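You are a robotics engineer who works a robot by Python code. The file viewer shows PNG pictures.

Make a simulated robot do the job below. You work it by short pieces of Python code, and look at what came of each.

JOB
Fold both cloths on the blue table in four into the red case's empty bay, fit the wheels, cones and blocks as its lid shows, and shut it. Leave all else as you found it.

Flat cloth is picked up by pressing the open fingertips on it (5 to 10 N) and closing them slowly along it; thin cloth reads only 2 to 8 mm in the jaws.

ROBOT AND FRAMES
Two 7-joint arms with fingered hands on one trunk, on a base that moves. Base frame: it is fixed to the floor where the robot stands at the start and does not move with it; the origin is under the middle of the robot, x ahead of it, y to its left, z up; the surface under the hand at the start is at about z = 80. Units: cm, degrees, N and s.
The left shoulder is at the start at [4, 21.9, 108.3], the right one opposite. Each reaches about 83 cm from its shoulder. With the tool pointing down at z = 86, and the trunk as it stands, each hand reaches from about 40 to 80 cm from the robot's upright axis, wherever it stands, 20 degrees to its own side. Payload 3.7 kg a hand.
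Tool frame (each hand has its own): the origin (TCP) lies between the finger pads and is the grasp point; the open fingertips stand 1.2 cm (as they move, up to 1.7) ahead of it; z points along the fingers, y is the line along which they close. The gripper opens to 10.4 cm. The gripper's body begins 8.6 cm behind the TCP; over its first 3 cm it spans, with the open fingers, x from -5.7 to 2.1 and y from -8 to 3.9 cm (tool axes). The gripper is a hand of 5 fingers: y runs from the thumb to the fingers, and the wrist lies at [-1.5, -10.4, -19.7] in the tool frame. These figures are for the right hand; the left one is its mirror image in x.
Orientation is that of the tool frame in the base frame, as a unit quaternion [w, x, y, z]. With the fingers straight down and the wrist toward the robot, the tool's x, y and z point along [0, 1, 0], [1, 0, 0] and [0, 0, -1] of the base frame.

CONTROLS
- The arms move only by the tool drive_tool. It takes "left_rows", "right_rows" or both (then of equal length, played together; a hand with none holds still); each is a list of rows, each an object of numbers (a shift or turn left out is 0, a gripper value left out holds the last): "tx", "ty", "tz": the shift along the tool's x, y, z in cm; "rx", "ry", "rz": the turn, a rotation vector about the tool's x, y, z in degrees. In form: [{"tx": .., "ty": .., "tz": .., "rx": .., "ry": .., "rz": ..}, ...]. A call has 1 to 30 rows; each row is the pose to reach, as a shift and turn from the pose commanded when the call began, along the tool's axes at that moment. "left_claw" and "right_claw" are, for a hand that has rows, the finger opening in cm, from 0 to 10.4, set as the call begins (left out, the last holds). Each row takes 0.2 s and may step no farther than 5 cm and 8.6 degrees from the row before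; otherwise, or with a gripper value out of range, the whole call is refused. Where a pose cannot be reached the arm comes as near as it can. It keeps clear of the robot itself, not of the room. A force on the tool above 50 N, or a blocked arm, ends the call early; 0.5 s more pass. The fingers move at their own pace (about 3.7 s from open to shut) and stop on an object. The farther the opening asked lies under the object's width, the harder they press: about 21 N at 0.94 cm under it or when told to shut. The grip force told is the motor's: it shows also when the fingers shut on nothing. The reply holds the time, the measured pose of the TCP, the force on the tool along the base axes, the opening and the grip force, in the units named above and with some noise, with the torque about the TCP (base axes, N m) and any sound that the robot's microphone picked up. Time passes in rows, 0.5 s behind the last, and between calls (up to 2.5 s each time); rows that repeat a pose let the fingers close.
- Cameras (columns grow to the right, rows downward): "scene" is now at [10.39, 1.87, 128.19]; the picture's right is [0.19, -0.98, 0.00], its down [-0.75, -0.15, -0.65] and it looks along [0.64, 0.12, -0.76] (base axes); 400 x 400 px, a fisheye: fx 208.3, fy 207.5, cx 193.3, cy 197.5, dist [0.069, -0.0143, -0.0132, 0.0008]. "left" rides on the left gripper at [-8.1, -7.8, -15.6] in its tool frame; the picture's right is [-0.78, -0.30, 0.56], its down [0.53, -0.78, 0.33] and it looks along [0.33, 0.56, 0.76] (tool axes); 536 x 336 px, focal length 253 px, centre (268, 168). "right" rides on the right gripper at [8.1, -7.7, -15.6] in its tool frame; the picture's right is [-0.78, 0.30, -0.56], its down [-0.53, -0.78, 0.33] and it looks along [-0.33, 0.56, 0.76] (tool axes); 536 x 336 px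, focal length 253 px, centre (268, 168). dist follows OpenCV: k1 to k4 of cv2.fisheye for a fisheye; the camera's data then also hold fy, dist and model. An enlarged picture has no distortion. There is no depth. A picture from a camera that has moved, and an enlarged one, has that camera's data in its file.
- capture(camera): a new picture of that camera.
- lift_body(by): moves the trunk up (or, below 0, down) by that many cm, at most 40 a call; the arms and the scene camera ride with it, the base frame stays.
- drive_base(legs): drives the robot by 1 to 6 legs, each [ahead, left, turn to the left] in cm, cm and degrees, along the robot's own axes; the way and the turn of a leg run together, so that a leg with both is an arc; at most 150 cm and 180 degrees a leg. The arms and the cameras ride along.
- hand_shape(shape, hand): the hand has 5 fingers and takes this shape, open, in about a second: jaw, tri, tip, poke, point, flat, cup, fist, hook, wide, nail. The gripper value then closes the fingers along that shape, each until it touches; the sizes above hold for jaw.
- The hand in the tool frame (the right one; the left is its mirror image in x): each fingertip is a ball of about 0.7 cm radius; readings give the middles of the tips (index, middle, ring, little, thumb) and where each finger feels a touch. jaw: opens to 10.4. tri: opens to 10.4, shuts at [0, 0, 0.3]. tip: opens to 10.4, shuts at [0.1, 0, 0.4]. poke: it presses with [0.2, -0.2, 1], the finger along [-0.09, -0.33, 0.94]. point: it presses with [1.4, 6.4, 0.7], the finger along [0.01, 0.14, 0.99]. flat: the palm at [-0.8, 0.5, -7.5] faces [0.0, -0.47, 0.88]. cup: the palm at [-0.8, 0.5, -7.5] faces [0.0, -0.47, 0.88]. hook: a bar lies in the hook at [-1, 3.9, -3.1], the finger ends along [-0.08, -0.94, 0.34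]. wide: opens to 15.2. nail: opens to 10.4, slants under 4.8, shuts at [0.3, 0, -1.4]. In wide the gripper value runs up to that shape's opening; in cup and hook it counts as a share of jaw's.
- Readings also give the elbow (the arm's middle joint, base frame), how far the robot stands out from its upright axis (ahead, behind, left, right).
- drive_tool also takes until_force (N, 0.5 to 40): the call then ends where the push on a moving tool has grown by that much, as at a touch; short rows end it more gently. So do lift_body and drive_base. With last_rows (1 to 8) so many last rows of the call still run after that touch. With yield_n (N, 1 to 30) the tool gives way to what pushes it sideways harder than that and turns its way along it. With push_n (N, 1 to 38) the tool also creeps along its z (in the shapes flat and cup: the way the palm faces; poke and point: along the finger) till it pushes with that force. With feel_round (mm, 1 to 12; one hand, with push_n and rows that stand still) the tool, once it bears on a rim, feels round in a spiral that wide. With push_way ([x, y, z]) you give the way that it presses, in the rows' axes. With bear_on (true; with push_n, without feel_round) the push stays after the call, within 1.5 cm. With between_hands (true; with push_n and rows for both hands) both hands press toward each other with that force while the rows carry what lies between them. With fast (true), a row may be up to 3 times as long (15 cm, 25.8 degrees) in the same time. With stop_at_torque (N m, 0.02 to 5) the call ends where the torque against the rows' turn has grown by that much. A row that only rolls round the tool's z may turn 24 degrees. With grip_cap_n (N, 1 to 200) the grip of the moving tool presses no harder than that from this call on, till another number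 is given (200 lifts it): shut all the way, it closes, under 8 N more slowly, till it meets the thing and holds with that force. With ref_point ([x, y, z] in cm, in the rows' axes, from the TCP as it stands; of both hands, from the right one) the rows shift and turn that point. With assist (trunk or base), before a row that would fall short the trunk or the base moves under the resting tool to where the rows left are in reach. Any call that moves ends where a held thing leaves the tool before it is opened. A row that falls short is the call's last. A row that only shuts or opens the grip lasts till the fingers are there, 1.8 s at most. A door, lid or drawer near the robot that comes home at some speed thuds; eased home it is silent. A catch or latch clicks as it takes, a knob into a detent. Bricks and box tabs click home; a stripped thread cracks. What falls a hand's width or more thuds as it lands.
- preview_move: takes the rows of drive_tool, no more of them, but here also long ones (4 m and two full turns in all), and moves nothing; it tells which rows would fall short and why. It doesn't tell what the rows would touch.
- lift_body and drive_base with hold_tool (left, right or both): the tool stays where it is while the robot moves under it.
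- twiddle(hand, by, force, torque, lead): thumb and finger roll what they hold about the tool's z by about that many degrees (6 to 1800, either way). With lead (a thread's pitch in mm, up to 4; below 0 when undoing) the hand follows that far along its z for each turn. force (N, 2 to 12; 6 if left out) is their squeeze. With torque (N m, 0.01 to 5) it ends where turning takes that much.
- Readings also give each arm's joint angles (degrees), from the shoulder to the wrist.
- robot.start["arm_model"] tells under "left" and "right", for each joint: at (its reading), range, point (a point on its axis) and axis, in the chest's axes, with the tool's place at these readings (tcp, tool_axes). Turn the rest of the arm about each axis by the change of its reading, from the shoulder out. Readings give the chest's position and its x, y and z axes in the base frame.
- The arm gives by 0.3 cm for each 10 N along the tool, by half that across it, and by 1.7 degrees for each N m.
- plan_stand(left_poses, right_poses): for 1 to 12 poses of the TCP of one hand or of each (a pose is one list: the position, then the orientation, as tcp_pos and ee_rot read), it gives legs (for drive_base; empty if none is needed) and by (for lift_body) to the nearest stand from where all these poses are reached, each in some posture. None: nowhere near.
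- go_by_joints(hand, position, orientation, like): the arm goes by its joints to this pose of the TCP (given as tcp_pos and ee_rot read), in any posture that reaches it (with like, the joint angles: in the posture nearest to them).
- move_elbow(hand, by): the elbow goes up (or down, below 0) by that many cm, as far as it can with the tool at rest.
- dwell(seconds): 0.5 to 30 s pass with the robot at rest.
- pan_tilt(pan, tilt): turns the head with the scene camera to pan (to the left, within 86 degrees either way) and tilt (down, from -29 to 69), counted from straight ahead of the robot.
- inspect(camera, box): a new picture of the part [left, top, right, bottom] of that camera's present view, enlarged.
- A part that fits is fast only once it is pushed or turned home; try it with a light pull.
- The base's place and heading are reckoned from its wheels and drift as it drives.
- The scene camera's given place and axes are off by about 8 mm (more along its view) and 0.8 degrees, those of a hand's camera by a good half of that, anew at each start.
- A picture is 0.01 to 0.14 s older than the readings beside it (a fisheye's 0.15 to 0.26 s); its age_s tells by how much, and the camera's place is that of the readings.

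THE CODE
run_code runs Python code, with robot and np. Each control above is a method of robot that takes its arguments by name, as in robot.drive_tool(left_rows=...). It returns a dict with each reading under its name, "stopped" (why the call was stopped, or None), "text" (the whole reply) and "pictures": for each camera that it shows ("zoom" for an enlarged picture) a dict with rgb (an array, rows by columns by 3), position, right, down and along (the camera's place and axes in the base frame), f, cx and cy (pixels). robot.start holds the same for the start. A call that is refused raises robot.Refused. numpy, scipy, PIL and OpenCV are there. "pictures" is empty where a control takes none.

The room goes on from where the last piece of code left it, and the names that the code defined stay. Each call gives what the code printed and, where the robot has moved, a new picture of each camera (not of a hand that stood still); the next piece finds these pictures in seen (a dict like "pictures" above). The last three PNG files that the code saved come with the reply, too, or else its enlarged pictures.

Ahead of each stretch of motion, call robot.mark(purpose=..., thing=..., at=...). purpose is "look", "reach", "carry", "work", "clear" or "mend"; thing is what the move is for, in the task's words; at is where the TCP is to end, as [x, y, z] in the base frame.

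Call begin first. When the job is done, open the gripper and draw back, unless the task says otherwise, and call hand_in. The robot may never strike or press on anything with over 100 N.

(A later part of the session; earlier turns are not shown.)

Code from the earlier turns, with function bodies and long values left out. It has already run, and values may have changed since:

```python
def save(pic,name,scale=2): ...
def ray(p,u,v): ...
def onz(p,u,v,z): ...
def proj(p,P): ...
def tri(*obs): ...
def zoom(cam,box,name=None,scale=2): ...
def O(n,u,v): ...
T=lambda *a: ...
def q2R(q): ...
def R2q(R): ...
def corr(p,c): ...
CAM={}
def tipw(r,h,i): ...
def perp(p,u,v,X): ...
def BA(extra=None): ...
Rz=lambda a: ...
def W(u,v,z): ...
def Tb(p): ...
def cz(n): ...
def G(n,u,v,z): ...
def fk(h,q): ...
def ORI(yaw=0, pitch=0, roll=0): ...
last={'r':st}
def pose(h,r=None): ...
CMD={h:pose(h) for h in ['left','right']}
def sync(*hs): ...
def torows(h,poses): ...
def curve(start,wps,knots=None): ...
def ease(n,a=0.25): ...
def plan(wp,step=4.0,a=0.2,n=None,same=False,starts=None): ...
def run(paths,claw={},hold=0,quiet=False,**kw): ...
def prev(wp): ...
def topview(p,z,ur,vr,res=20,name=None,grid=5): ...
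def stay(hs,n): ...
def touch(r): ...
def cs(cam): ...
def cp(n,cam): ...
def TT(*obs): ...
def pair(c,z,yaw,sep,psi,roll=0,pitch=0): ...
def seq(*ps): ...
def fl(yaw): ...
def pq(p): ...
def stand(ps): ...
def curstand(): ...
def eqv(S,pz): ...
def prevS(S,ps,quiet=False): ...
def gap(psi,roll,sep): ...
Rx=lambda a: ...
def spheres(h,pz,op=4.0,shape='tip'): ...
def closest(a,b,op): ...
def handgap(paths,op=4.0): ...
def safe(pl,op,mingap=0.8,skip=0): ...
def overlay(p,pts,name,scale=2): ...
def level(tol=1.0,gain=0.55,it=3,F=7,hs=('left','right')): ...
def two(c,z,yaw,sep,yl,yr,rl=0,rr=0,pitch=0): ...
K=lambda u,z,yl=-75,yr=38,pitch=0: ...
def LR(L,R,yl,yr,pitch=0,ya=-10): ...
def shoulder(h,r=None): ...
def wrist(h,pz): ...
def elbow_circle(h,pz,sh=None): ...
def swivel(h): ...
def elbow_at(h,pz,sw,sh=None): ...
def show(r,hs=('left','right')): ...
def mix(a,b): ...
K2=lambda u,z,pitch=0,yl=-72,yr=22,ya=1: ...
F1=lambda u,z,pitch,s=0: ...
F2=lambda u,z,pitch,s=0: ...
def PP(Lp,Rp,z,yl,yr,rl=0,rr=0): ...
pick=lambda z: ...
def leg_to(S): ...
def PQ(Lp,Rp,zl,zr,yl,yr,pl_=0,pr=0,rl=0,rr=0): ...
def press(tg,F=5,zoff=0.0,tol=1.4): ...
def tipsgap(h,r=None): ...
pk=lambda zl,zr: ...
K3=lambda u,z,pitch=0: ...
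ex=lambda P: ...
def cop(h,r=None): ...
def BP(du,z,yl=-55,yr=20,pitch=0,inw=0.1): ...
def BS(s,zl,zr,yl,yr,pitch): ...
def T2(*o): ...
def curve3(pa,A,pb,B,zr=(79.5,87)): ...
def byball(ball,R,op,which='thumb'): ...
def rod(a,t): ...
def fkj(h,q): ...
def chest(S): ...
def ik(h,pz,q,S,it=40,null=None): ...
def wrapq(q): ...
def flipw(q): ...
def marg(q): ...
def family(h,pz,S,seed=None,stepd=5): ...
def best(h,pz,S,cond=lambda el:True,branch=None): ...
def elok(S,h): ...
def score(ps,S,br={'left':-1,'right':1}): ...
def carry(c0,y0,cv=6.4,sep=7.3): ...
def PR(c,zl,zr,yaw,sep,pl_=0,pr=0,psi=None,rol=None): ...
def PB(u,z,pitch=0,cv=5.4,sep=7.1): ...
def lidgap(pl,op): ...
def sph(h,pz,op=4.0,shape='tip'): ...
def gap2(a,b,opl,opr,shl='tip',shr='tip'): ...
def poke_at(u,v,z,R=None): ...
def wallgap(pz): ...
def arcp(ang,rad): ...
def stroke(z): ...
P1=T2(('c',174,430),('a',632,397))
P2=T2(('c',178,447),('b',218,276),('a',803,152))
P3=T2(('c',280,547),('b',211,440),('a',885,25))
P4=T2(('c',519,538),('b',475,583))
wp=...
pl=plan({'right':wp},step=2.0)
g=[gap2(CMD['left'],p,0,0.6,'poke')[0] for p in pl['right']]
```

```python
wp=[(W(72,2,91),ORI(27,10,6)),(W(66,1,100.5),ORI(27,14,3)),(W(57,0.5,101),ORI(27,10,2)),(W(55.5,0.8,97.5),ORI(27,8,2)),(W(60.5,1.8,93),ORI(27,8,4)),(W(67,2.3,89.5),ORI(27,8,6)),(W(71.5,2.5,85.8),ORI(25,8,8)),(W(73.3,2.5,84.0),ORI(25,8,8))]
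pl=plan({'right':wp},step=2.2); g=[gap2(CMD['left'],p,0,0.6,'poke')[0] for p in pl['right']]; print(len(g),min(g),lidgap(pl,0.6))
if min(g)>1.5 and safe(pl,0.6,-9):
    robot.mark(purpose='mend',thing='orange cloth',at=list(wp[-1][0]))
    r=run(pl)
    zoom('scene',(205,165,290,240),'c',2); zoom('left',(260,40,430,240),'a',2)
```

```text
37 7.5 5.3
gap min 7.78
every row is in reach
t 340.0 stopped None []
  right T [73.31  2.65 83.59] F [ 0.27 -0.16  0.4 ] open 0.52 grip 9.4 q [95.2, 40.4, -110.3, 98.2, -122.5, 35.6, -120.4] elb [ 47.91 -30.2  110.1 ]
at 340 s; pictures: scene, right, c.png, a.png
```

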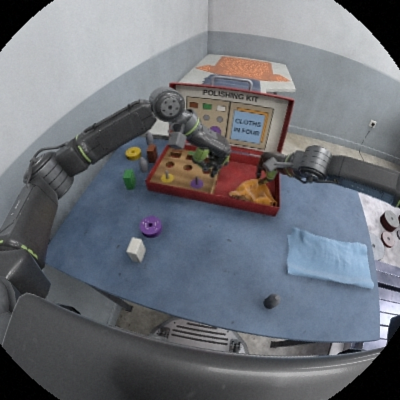

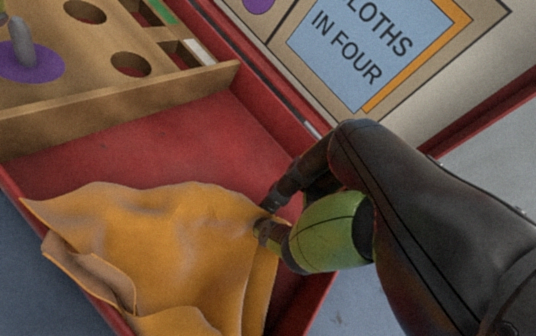

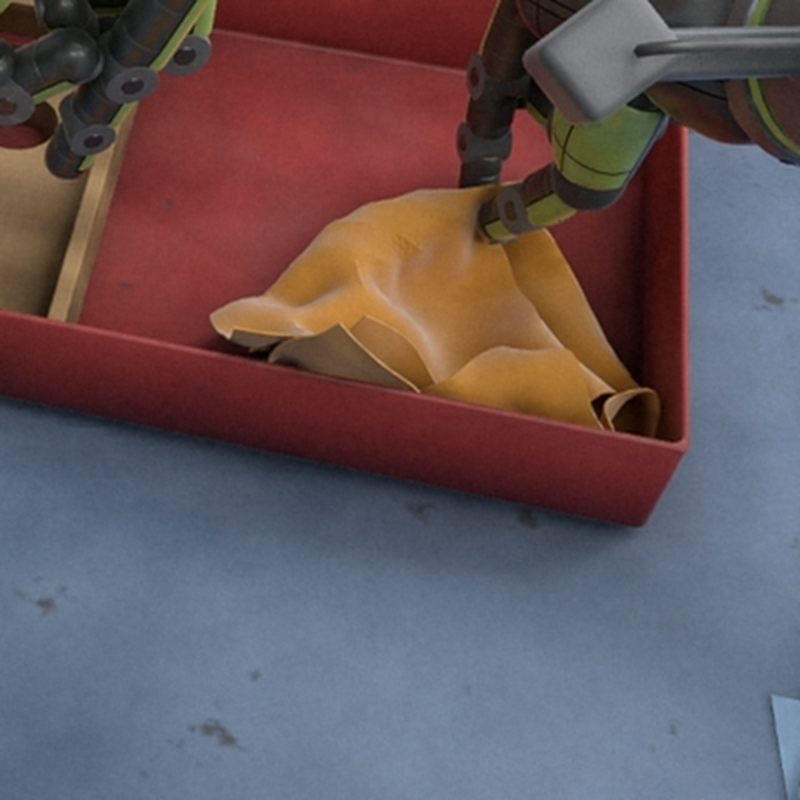

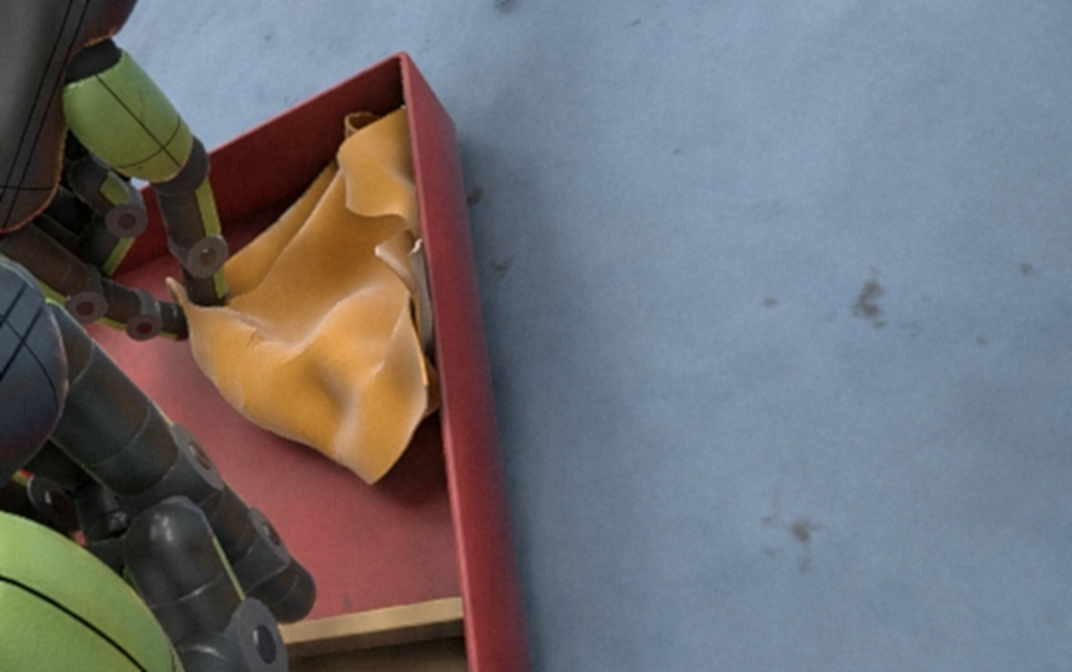

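```python
zoom('scene',(228,188,280,214),'c',2); zoom('left',(295,60,355,185),'a',2); zoom('right',(0,180,240,336),'b',2)
```

```text
at 340 s; pictures: c.png, a.png, b.png
```

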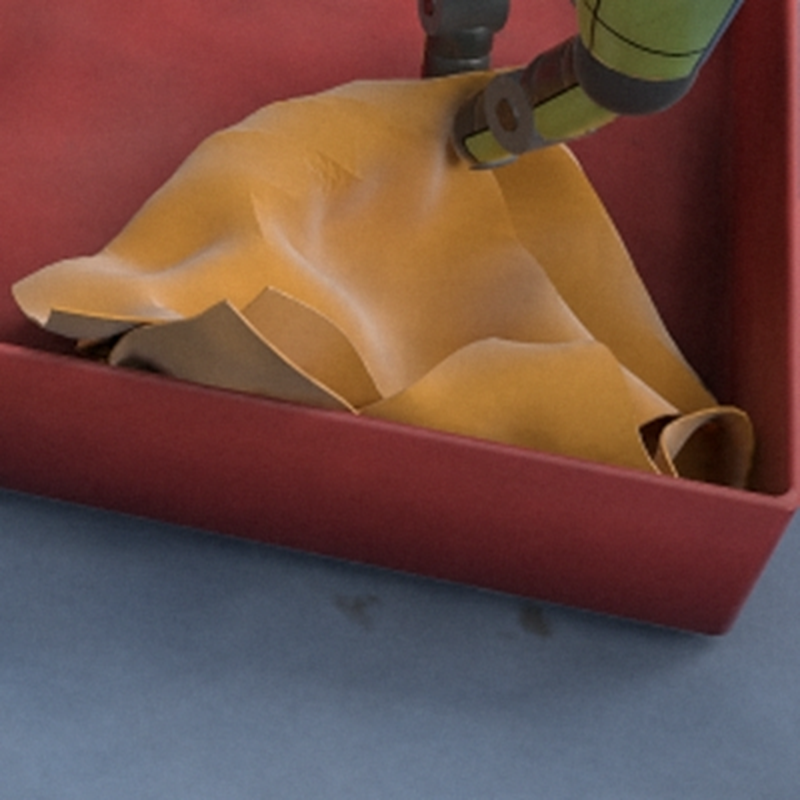

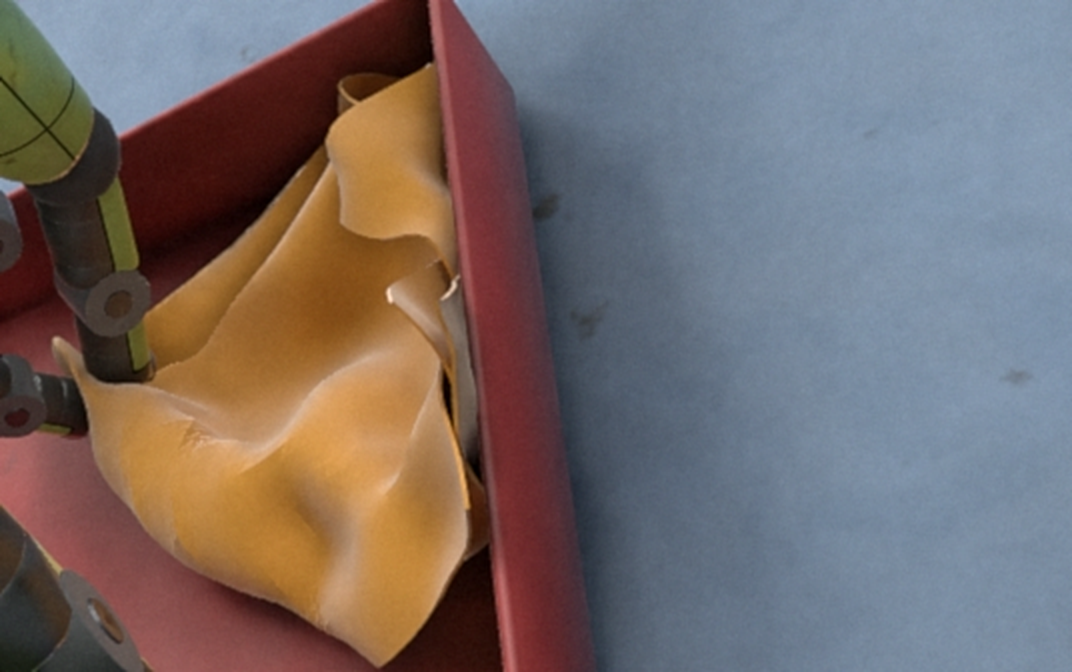

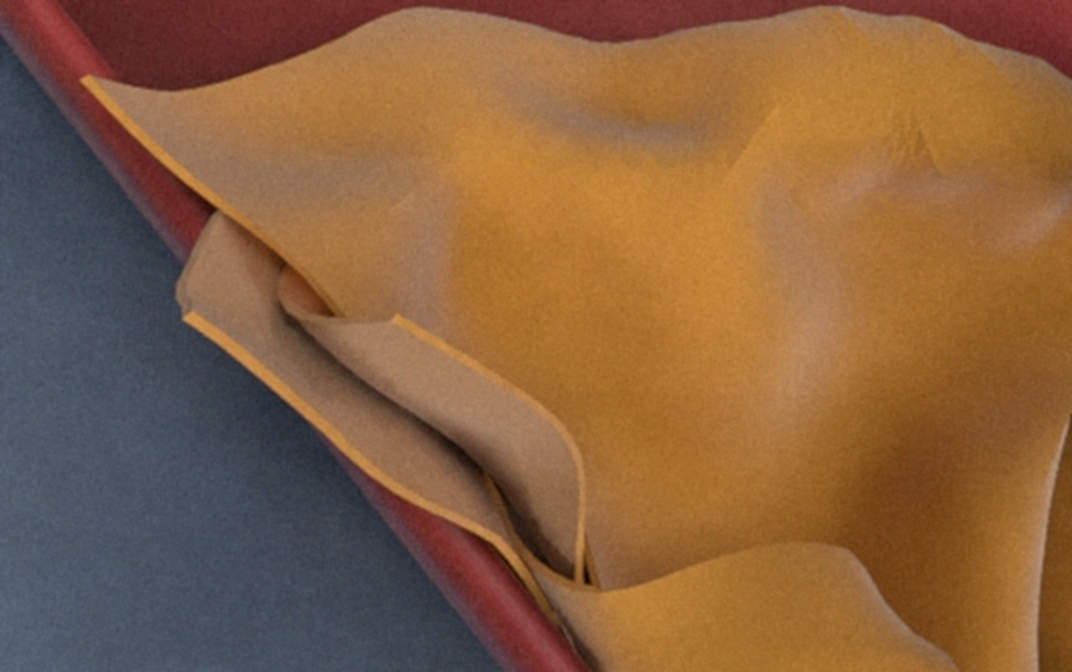

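```python
print('P1',T2(('c',226,300),('b',187,318),('a',442,298)))
print('P3',T2(('c',270,288),('b',397,318),('a',390,295)))
print('P2',T2(('c',50,310),('b',86,79),('a',468,507)))
print('P4a',T2(('c',495,339),('b',850,548),('a',342,225)))
print('P4b',T2(('c',603,342),('a',330,135)))
print('ridge end',T2(('c',12,290),('a',380,666)))
print('P1 edge',T2(('c',358,412),('b',545,600)), 'P1 left',T2(('c',125,335),('b',218,212)))
```

```text
P1 (array([62.46,  7.5 , 87.69]), [0.09, 0.18, 0.19])
P3 (array([63.52,  6.71, 87.2 ]), [0.14, 0.17, 0.16])
P2 (array([63.  , 10.47, 85.98]), [0.13, 0.17, 0.17])
P4a (array([65.81,  2.23, 84.4 ]), [0.07, 0.13, 0.11])
P4b (array([65.45,  0.49, 85.23]), [0.0, 0.0])
ridge end (array([66.44, 11.35, 82.44]), [0.08, 0.08])
P1 edge (array([63.61,  4.37, 83.96]), [0.23, 0.23]) P1 left (array([63.39,  9.12, 85.13]), [0.01, 0.01])
at 340 s; pictures: none, as the robot has not moved
```

```python
RL=ORI(-5,0,-25); RR=ORI(18,-22,22)
gl=(W(61.8,7.7,86.9),RL); gr=(W(64.9,1.6,85.0),RR)
print(closest(gl,gr,1.6),closest(gl,gr,3.0))
S=curstand(); print(best('left',gl,S,elok(S,'left'),-1),best('right',gr,S,elok(S,'right'),1),elbow_at('left',gl,swivel('left')))
hl=(gl[0]-RL[:,2]*4.5,RL); hr=(gr[0]-RR[:,2]*5,RR)
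pl=plan({'left':[(W(63.5,14,91.3),ORI(-45,0,-8)),hl],'right':[(W(72.8,2.0,88.5),ORI(24,4,10)),hr]},step=2.0)
pl={h:[CMD[h]]*2+pl[h] for h in pl}
print([gap2(a,b,1.6,3.0)[0] for a,b in zip(pl['left'],pl['right'])]); print(safe(pl,3.0))
print([elbow_at('left',p,swivel('left'))[1].round(1) for p in pl['left']])
```

```text
(np.float64(4.7), np.int64(2), np.int64(3), array([63.3 ,  7.42, 86.58]), array([67.16,  2.35, 86.02])) (np.float64(4.47), np.int64(2), np.int64(3), array([64.  ,  7.36, 86.58]), array([67.77,  2.55, 85.76]))
(30, [105, 25, -116, 114, 49, -43, 111], [45.0, 44.0, 115.0]) (42, [87, 43, -92, 96, -89, 62, -130], [47.0, -31.0, 107.0]) [43.74 45.63 97.86]
[8.2, 8.2, 8.2, 8.2, 8.6, 8.8, 8.8, 9.0, 9.3, 9.6, 9.9, 9.5, 9.0, 8.5, 8.2, 8.1]
gap [8.2 8.2 8.2 8.2 8.6 8.8 8.8 9.  9.3 9.6 9.5 9.1 8.6 8.2 8.  7.9]
every row is in reach
True
[np.float64(47.7), np.float64(47.7), np.float64(47.7), np.float64(47.8), np.float64(47.9), np.float64(48.0), np.float64(47.9), np.float64(47.9), np.float64(48.0), np.float64(48.1), np.float64(48.0), np.float64(47.9), np.float64(47.6), np.float64(47.3), np.float64(47.0), np.float64(46.9)]
at 340 s; pictures: scene
```

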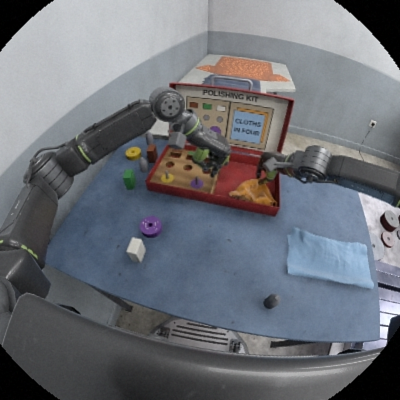

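```python
robot.mark(purpose='mend',thing='orange cloth',at=list(gl[0]))
r=robot.hand_shape(shape='tip',hand='left'); last['r']=r
r=run(pl,claw={'left':1.7,'right':3.0})
zoom('scene',(222,180,284,218),'c',2); zoom('left',(210,130,400,320),'a',2); zoom('right',(110,130,330,320),'b',2)
```

```text
t 346.2 stopped None []
  left T [62.    9.63 90.81] F [ 0.29 -0.06  0.1 ] open 1.74 grip 0.0 q [68.7, 29.5, -66.4, 115.6, 49.8, -75.6, 78.2] elb [43.52 46.68 99.1 ]
  right T [67.16  0.36 88.94] F [ 0.46 -0.72  0.6 ] open 2.99 grip 0.1 q [101.9, 41.1, -106.2, 90.6, -75.0, 58.1, -137.2] elb [ 47.3  -30.56 113.39]
at 346 s; pictures: scene, right, left, c.png, a.png, b.png
```

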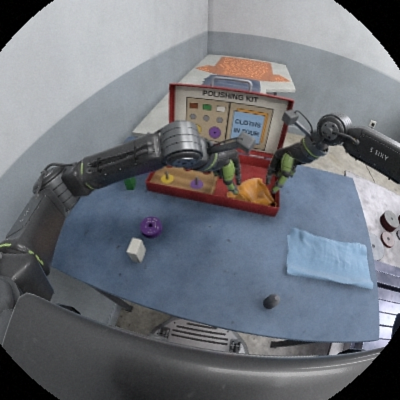

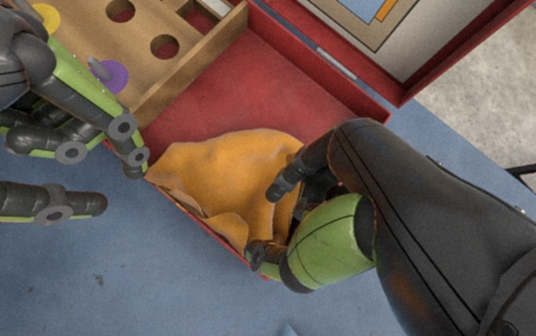

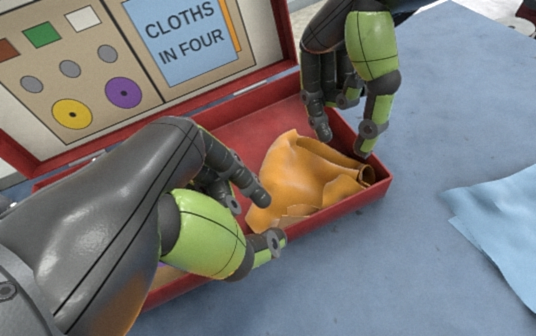

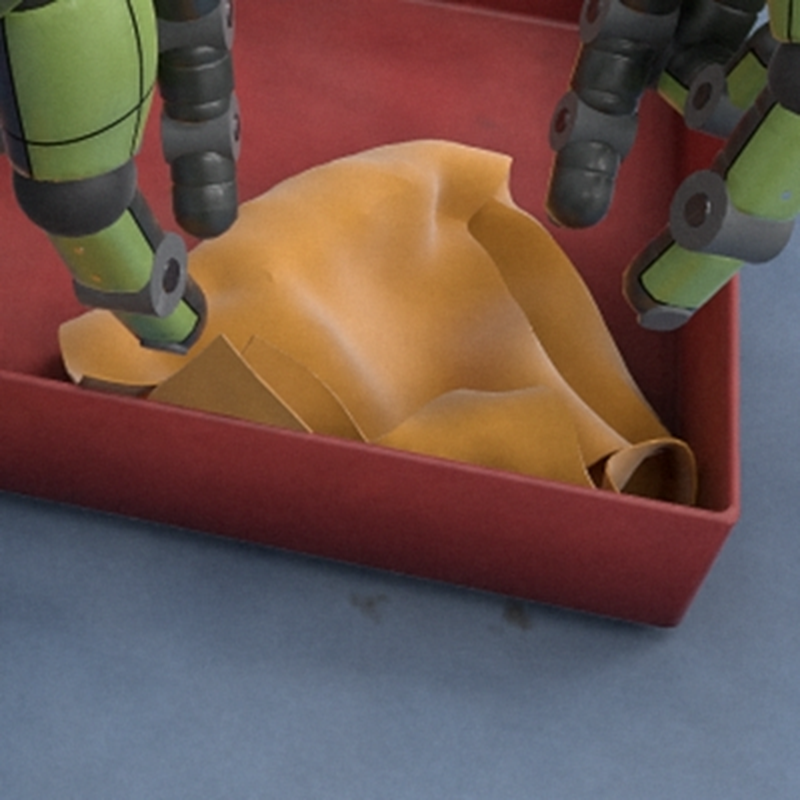

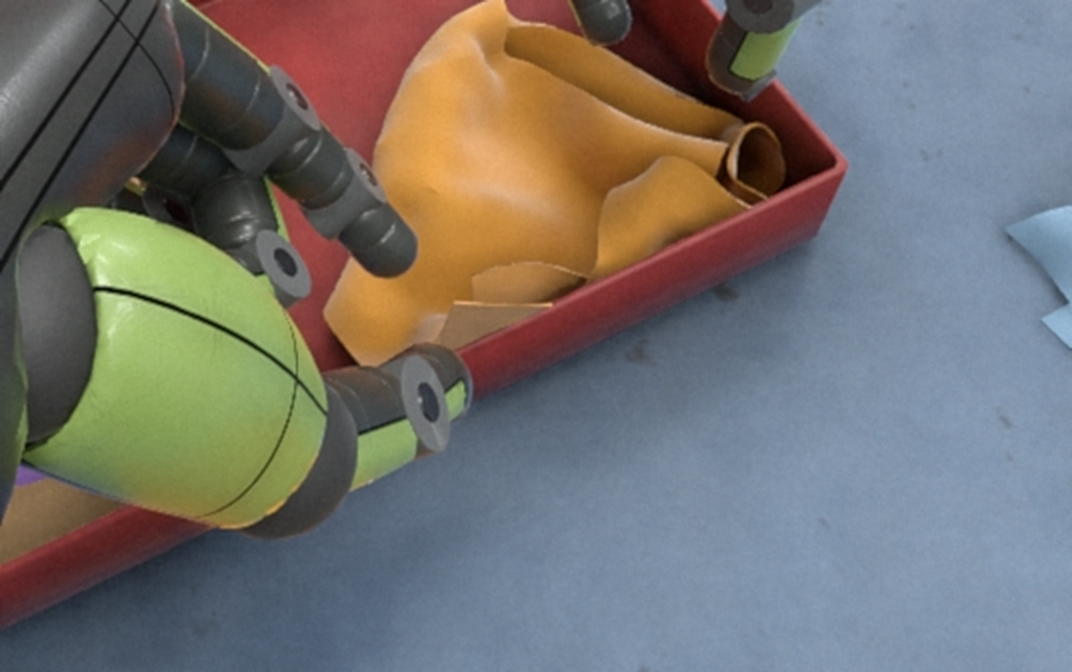

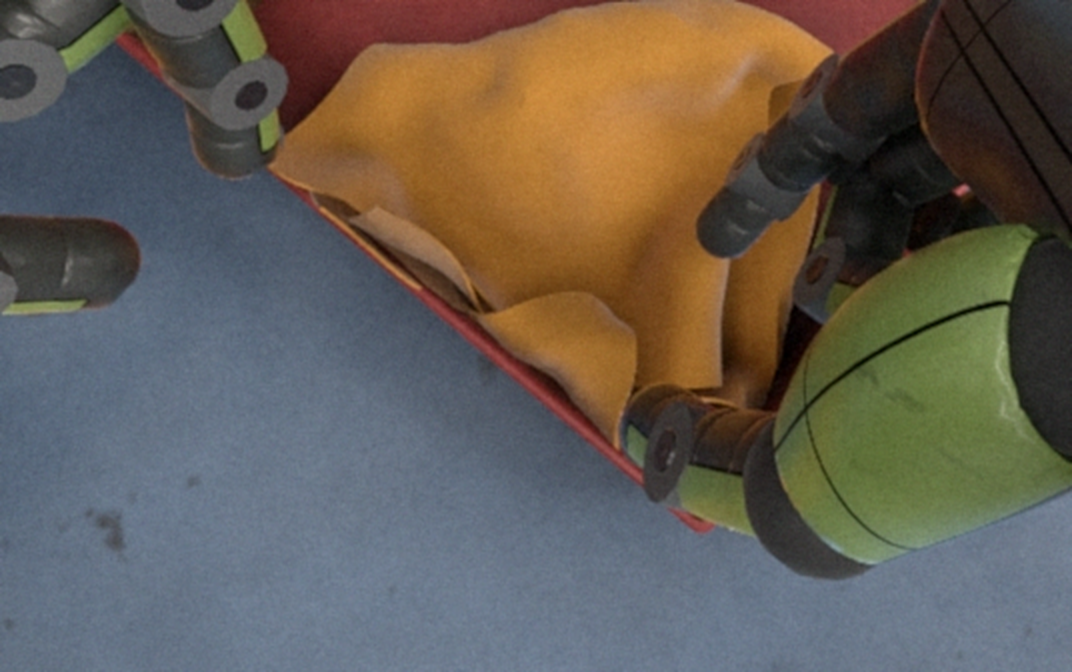

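```python
print('P1',T2(('c',222,334),('a',455,302),('b',312,196)),T2(('a',455,302),('b',312,196)))
print('P3',T2(('c',252,335),('a',472,277),('b',378,207)),T2(('a',472,277),('b',378,207)))
print('P4a',T2(('c',460,390),('a',612,190),('b',588,293)),T2(('a',612,190),('b',588,293)))
print('P4b',T2(('c',545,390),('a',662,156),('b',635,332)),T2(('a',662,156),('b',635,332)))
print('rim corner',T2(('a',846,162),('b',703,530)),T2(('a',846,162),('c',738,517)))
zoom('left',(280,185,340,240),'d',2); zoom('right',(155,165,265,275),'e',2)
```

```text
P1 (array([63.6 ,  8.52, 86.56]), [0.18, 0.28, 0.36]) (array([63.62,  8.65, 86.28]), [0.3, 0.3])
P3 (array([64.35,  7.69, 85.75]), [0.15, 0.25, 0.14]) (array([64.38,  7.76, 85.26]), [0.13, 0.13])
P4a (array([65.9 ,  2.67, 83.56]), [0.13, 0.22, 0.12]) (array([65.95,  2.63, 83.06]), [0.11, 0.11])
P4b (array([65.91,  1.01, 84.15]), [0.16, 0.19, 0.17]) (array([65.94,  1.01, 83.8 ]), [0.13, 0.13])
rim corner (array([63.32, -3.32, 83.85]), [0.07, 0.07]) (array([63.13, -3.2 , 84.41]), [0.1, 0.1])
at 346 s; pictures: d.png, e.png
```

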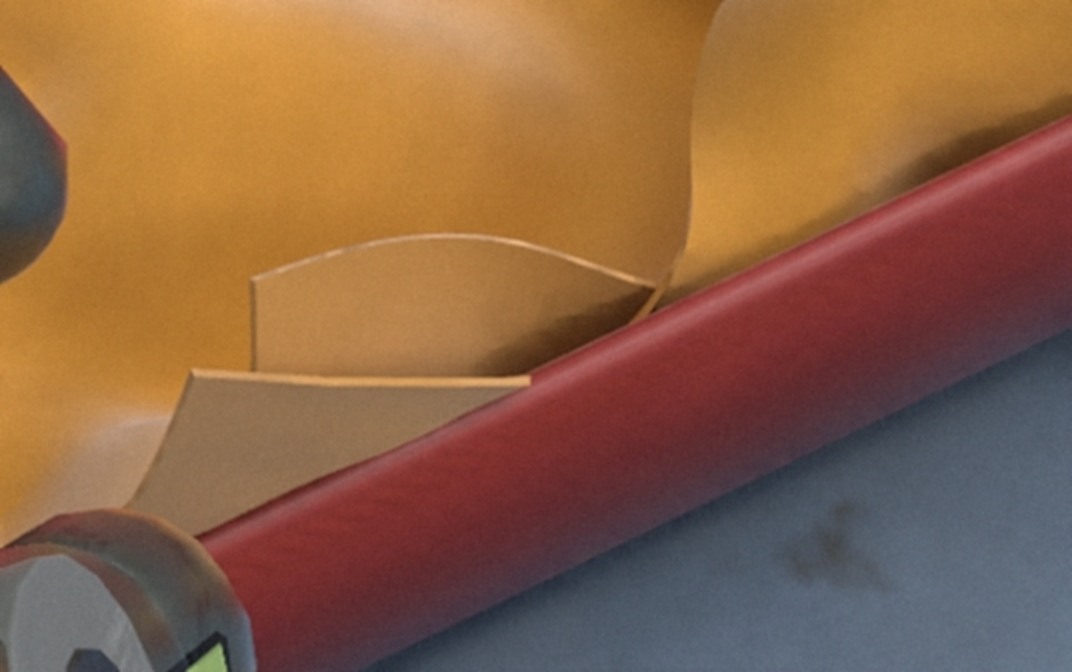

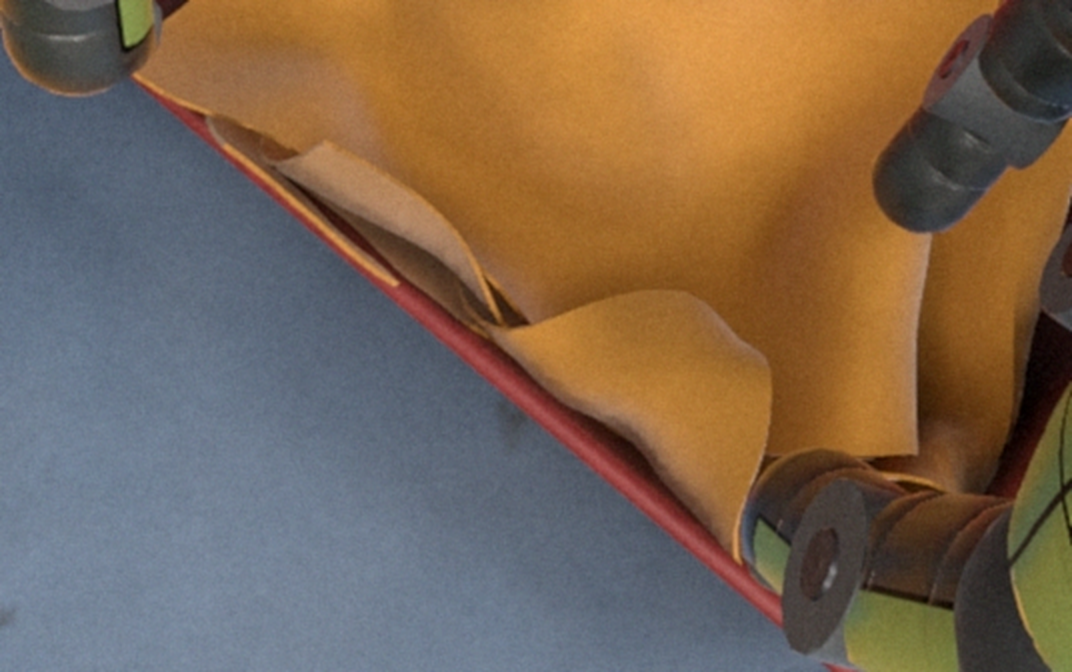

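```python
sync()
def mid_at(c,R): return (W(*c)-R@np.array([0,0,0.33]),R)
RL=ORI(3,0,-25); RR=ORI(6,-43,20)
gl=mid_at((63.45,8.8,85.7),RL); gr=mid_at((64.35,1.1,85.15),RR)
wl=[mid_at((63.2,9.6,88.6),RL),mid_at((63.4,9.1,86.7),RL),gl]
wr=[mid_at((66.6,1.0,87.6),ORI(9,-38,21)),mid_at((66.2,1.1,85.5),RR),gr]
pl=plan({'left':wl,'right':wr},same=True,step=1.3); print(len(pl['left']),lidgap(pl,4.0))
if safe(pl,4.0):
    robot.mark(purpose='mend',thing='orange cloth',at=list(gl[0]))
    r=run(pl,claw={'right':4.0},until_force=3)
    for h in ['left','right']: print(h,[Tb(tipw(r,h,i)).round(2) for i in (0,4)])
    zoom('scene',(228,182,282,216),'c',2); zoom('left',(230,150,370,290),'a',2); zoom('right',(130,130,330,300),'b',2)
```

```text
11 9.0
gap [8.  8.  7.9 7.8 7.7 7.7 7.6 7.3 7.  6.3 6.1]
every row is in reach
t 349.9 stopped None []
  left T [63.42  8.88 85.99] F [ 0.25 -0.26 -0.1 ] open 1.74 grip 0.1 q [64.0, 26.8, -70.8, 113.1, 38.2, -75.2, 86.7] elb [43.31 45.21 96.6 ]
  right T [64.56  1.13 85.35] F [ 0.38 -0.6   0.7 ] open 3.86 grip 0.1 q [98.7, 33.2, -109.7, 80.3, -64.6, 69.5, -128.4] elb [ 49.68 -26.79 112.2 ]
left [array([64.94,  8.84, 85.61]), array([61.85,  8.7 , 85.7 ])]
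right [array([66.1 ,  1.45, 83.19]), array([62.3 ,  1.04, 87.07])]
at 350 s; pictures: scene, right, left, c.png, a.png, b.png
```

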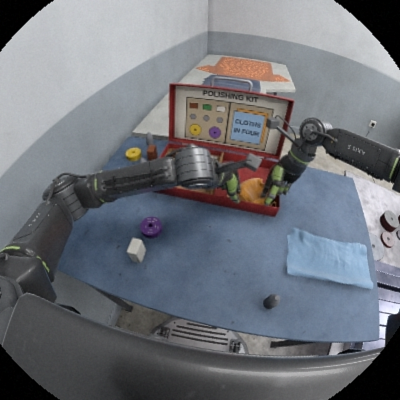

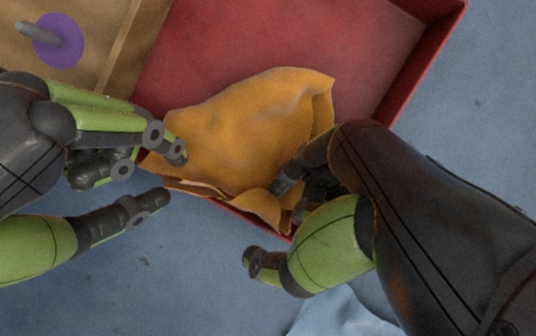

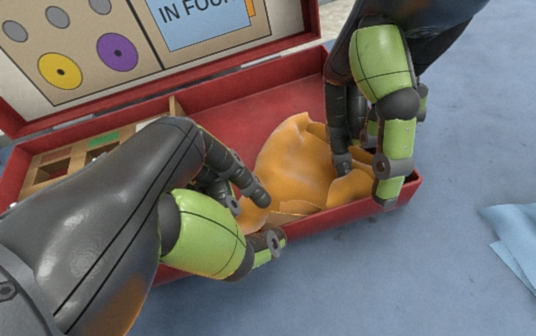

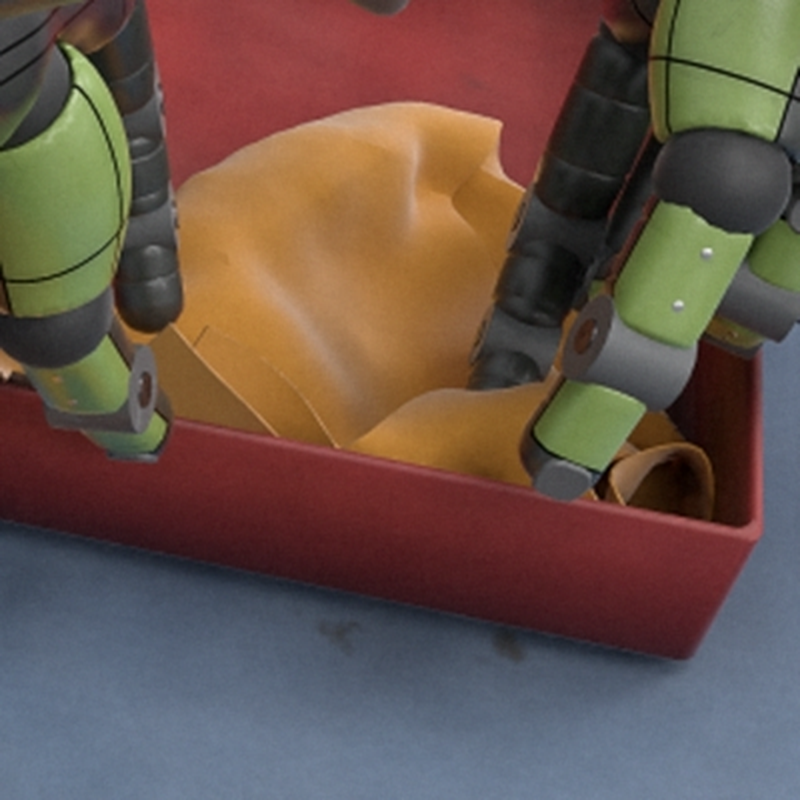

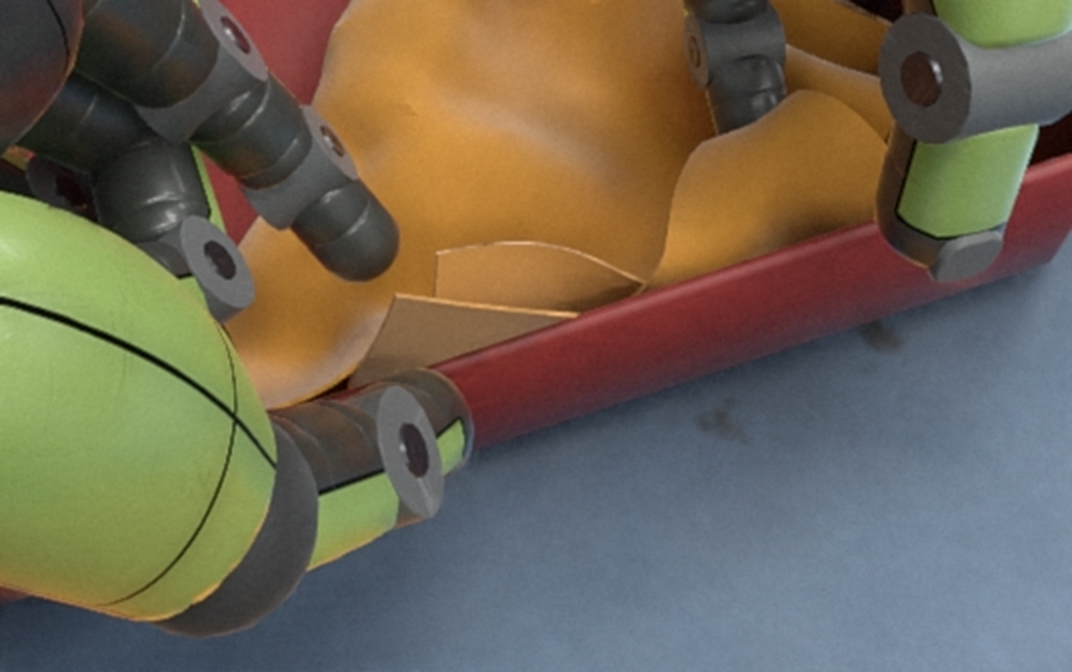

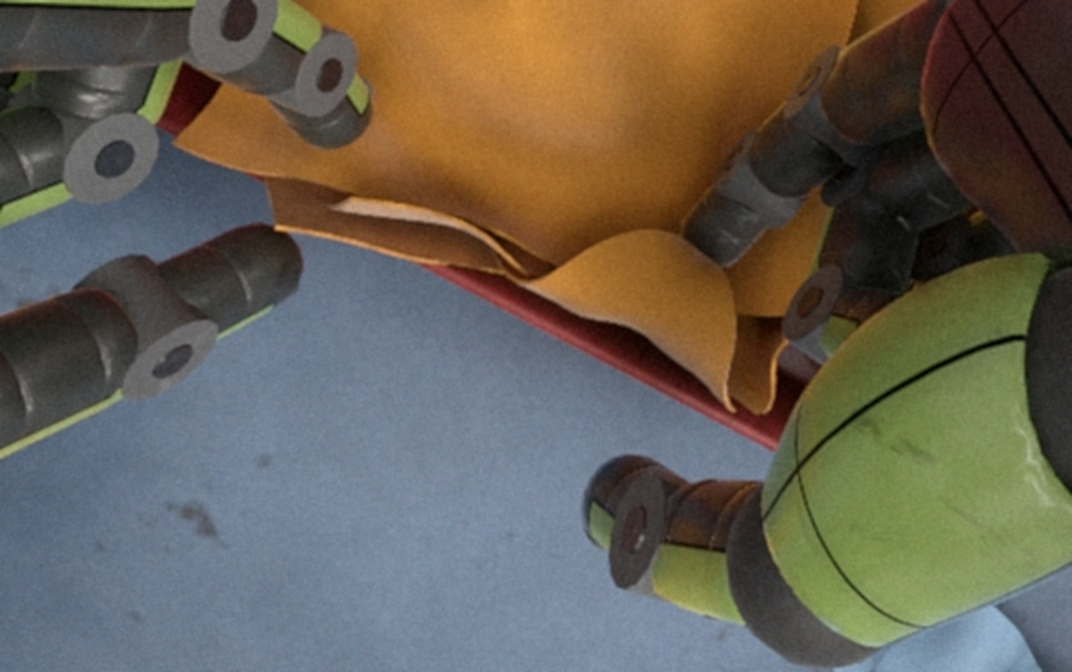

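```python
a1=T2(('c',173,325),('a',397,294),('b',274,228)); a3=T2(('c',208,326),('a',437,252),('b',328,208)); print(a1,a3)
print('index by cams',T2(('c',150,300),('a',355,237),('b',328,105)),'thumb',T2(('a',425,415),('b',260,265)))
```

```text
(array([63.57,  8.39, 86.52]), [0.13, 0.15, 0.07]) (array([64.16,  7.73, 86.11]), [0.12, 0.1, 0.14])
index by cams (array([65.44,  8.86, 85.05]), [0.15, 0.17, 0.08]) thumb (array([62.16,  8.7 , 84.91]), [0.07, 0.07])
at 350 s; pictures: none, as the robot has not moved
```

```python
r=run(stay(['left','right'],2),claw={'left':0,'right':0}); print([tipsgap(h) for h in ['left','right']])
zoom('left',(230,150,370,290),'d',1)
wl=[(gl[0]+W(-0.3,0.6,4),RL)]; wr=[(gr[0]+W(0,-0.6,4),ORI(8,-35,20))]
pl=plan({'left':wl,'right':wr},same=True,step=1.3)
if safe(pl,1.0):
    r=run(pl); print([tipsgap(h) for h in ['left','right']])
    zoom('left',(230,130,400,300),'a',2); zoom('right',(130,130,330,300),'b',2)
```

```text
t 352.6 stopped None []
  left T [63.41  8.9  86.  ] F [ 0.25 -0.26  0.  ] open 0.0 grip 21.2 q [64.0, 26.8, -70.7, 113.1, 38.2, -75.2, 86.7] elb [43.31 45.21 96.6 ]
  right T [64.57  1.13 85.37] F [ 0.38 -0.6   0.7 ] open 0.0 grip 21.2 q [98.6, 33.2, -109.7, 80.2, -64.6, 69.6, -128.4] elb [ 49.68 -26.79 112.2 ]
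[0.86, 1.86]
gap [6.4 6.7 7.1 7.3]
every row is in reach
t 354.1 stopped None []
  left T [63.09  9.54 90.03] F [ 0.17 -0.14 -0.4 ] open 0.0 grip 20.9 q [67.7, 27.2, -67.3, 115.1, 43.4, -79.6, 86.0] elb [43.98 45.45 98.49]
  right T [64.51  0.49 89.33] F [ 0.48 -0.62  0.6 ] open 0.0 grip 9.3 q [103.9, 38.0, -108.2, 88.7, -69.1, 67.3, -126.5] elb [ 48.05 -29.08 114.42]
[0.86, 1.29]
at 356 s; pictures: scene, right, left, d.png, a.png, b.png
```

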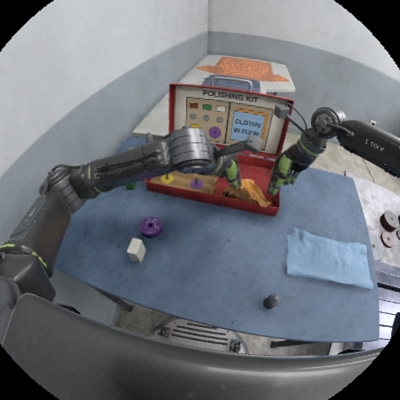

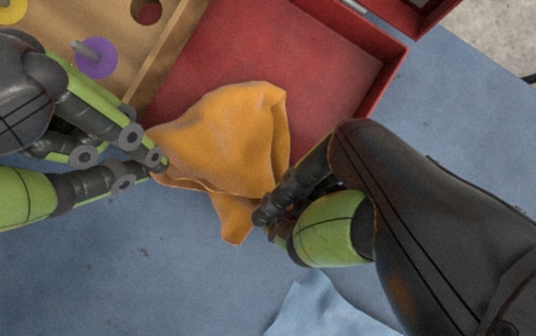

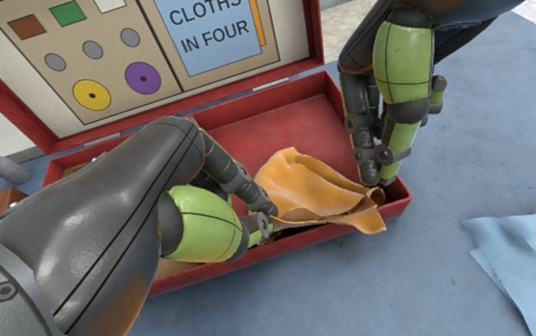

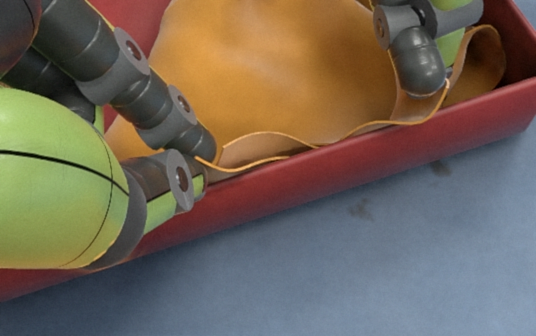

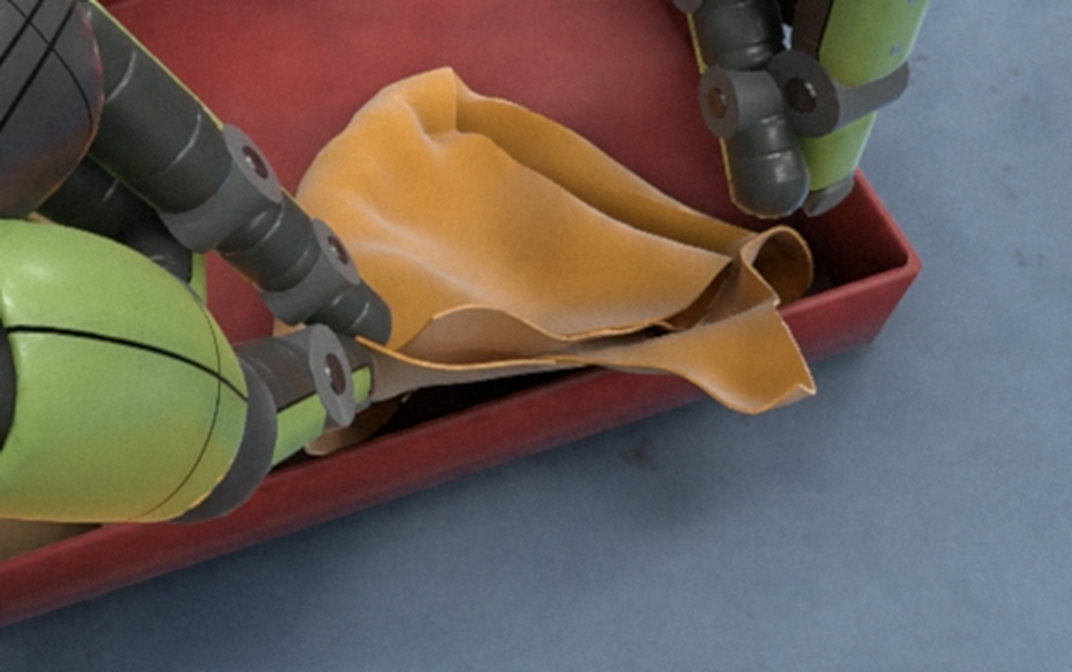

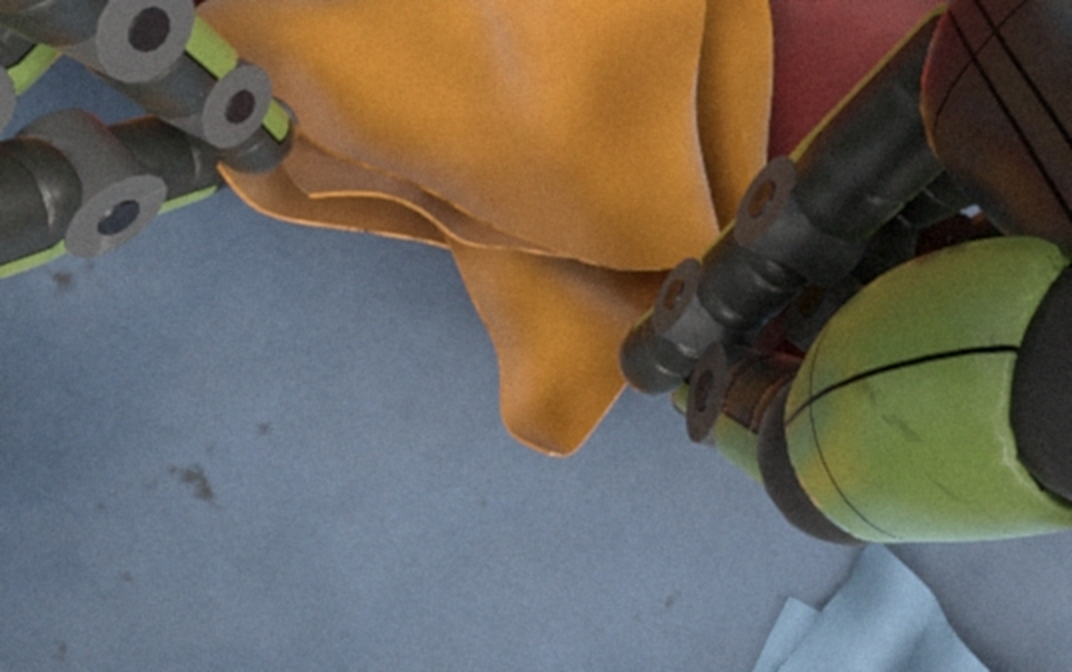

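```python
zoom('scene',(228,182,288,222),'c',2)
print('tip',T2(('a',815,390),('b',560,455)),'curl',T2(('a',750,414),('b',505,425)),'root L',T2(('a',600,365),('b',450,248)))
zoom('left',(340,190,400,245),'d',2)
```

```text
tip (array([60.71,  1.17, 86.26]), [0.11, 0.11]) curl (array([60.67,  2.51, 86.19]), [0.1, 0.1]) root L (array([62.98,  5.1 , 85.37]), [0.53, 0.53])
at 356 s; pictures: c.png, d.png
```

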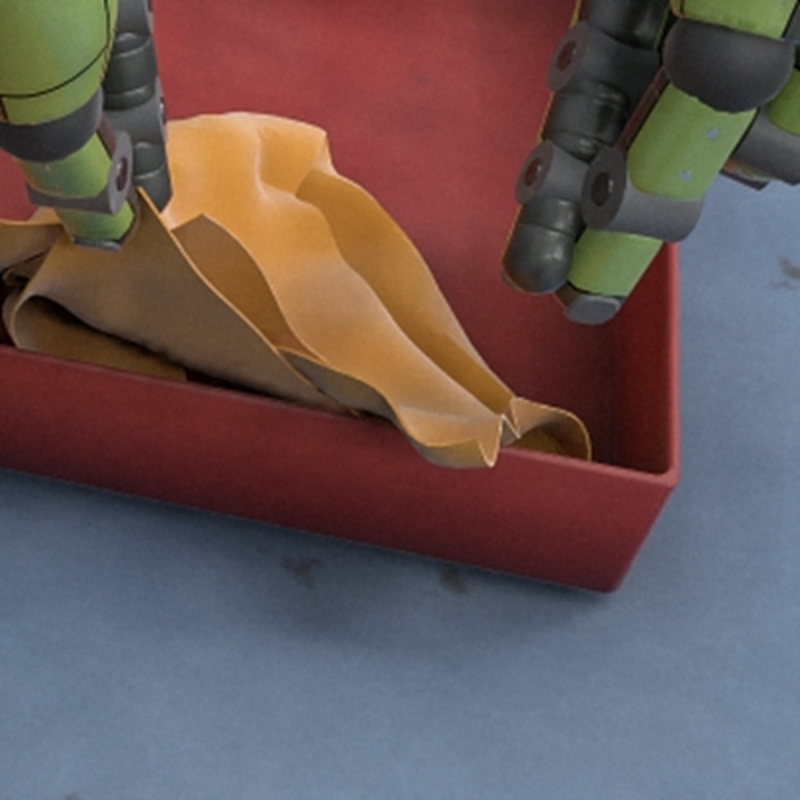

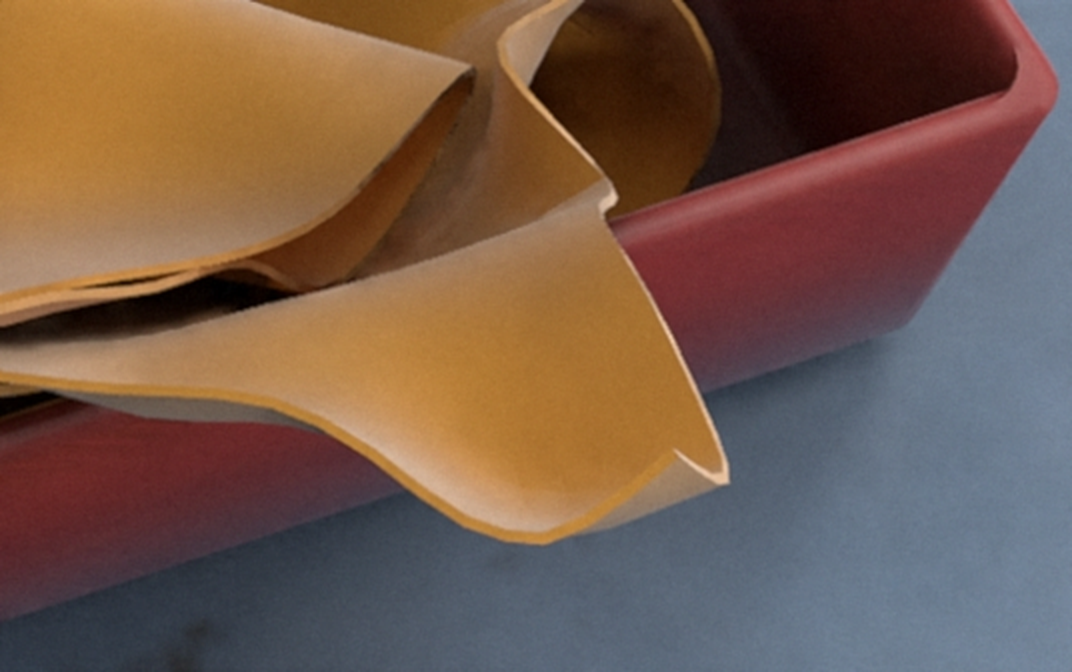

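```python
CAM['d']='left'; print(T2(('d',728,483),('c',493,465),('b',560,455)),T2(('d',677,452),('c',483,440)))
RR=ORI(8,27,14); gr=mid_at((61.3,1.8,85.7),RR)
wr=[mid_at((62,0.3,90),ORI(8,-8,18)),mid_at((60.3,1.3,88.3),ORI(8,20,15)),mid_at((60.6,1.8,86.0),RR),gr]
pl=plan({'right':wr},step=1.5); print(len(pl['right']))
if safe(pl,2.6):
    robot.mark(purpose='mend',thing='orange cloth',at=list(gr[0]))
    r=run(pl,claw={'right':2.8}); print([Tb(tipw(r,'right',i)).round(2) for i in (0,4)])
    zoom('left',(310,130,450,280),'a',2); zoom('right',(170,130,340,300),'b',2)
```

```text
(array([60.73,  1.16, 86.51]), [0.17, 0.16, 0.16]) (array([60.63,  1.58, 87.45]), [0.11, 0.11])
13
gap min 1.89
right hand would fall short: row 11, 12, 13 (row 11: joint 5 at its end (1 is at the shoulder); short by 0.6 cm and 3.0 degrees; another posture of the arm reaches the last pose; with assist the robot looks for a place from which the rows are in reach)
at 356 s; pictures: scene
```

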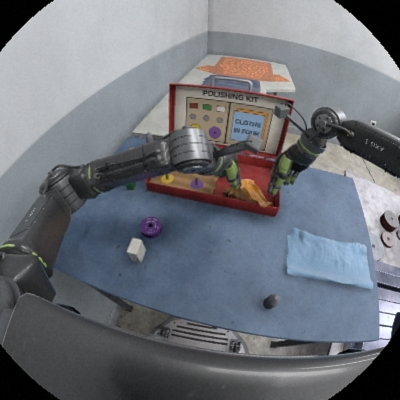

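```python
for RR in [ORI(12,15,18),ORI(15,10,20)]:
    gr=mid_at((61.2,1.7,86.0),RR)
    wr=[mid_at((62.3,0.2,90.2),ORI(10,-12,20)),mid_at((60.7,1.0,88.8),ORI(12,8,19)),gr]
    pl=plan({'right':wr},step=1.5); print(len(pl['right']))
    if safe(pl,2.8):
        robot.mark(purpose='mend',thing='orange cloth',at=list(gr[0]))
        r=run(pl,claw={'right':2.8}); print([Tb(tipw(r,'right',i)).round(2) for i in (0,4)])
        zoom('left',(310,130,450,280),'a',2); zoom('right',(170,130,340,300),'b',2)
        break
```

```text
13
gap min 2.84
every row is in reach
t 359.0 stopped None []
  right T [61.11  1.67 86.33] F [ 0.75 -0.78  0.8 ] open 2.58 grip 0.0 q [93.6, 55.1, -111.3, 132.7, -157.3, 51.8, -77.9] elb [ 42.71 -36.52 109.28]
[array([63.19,  2.18, 86.5 ]), array([59.07,  1.38, 85.39])]
at 359 s; pictures: scene, right, a.png, b.png
```

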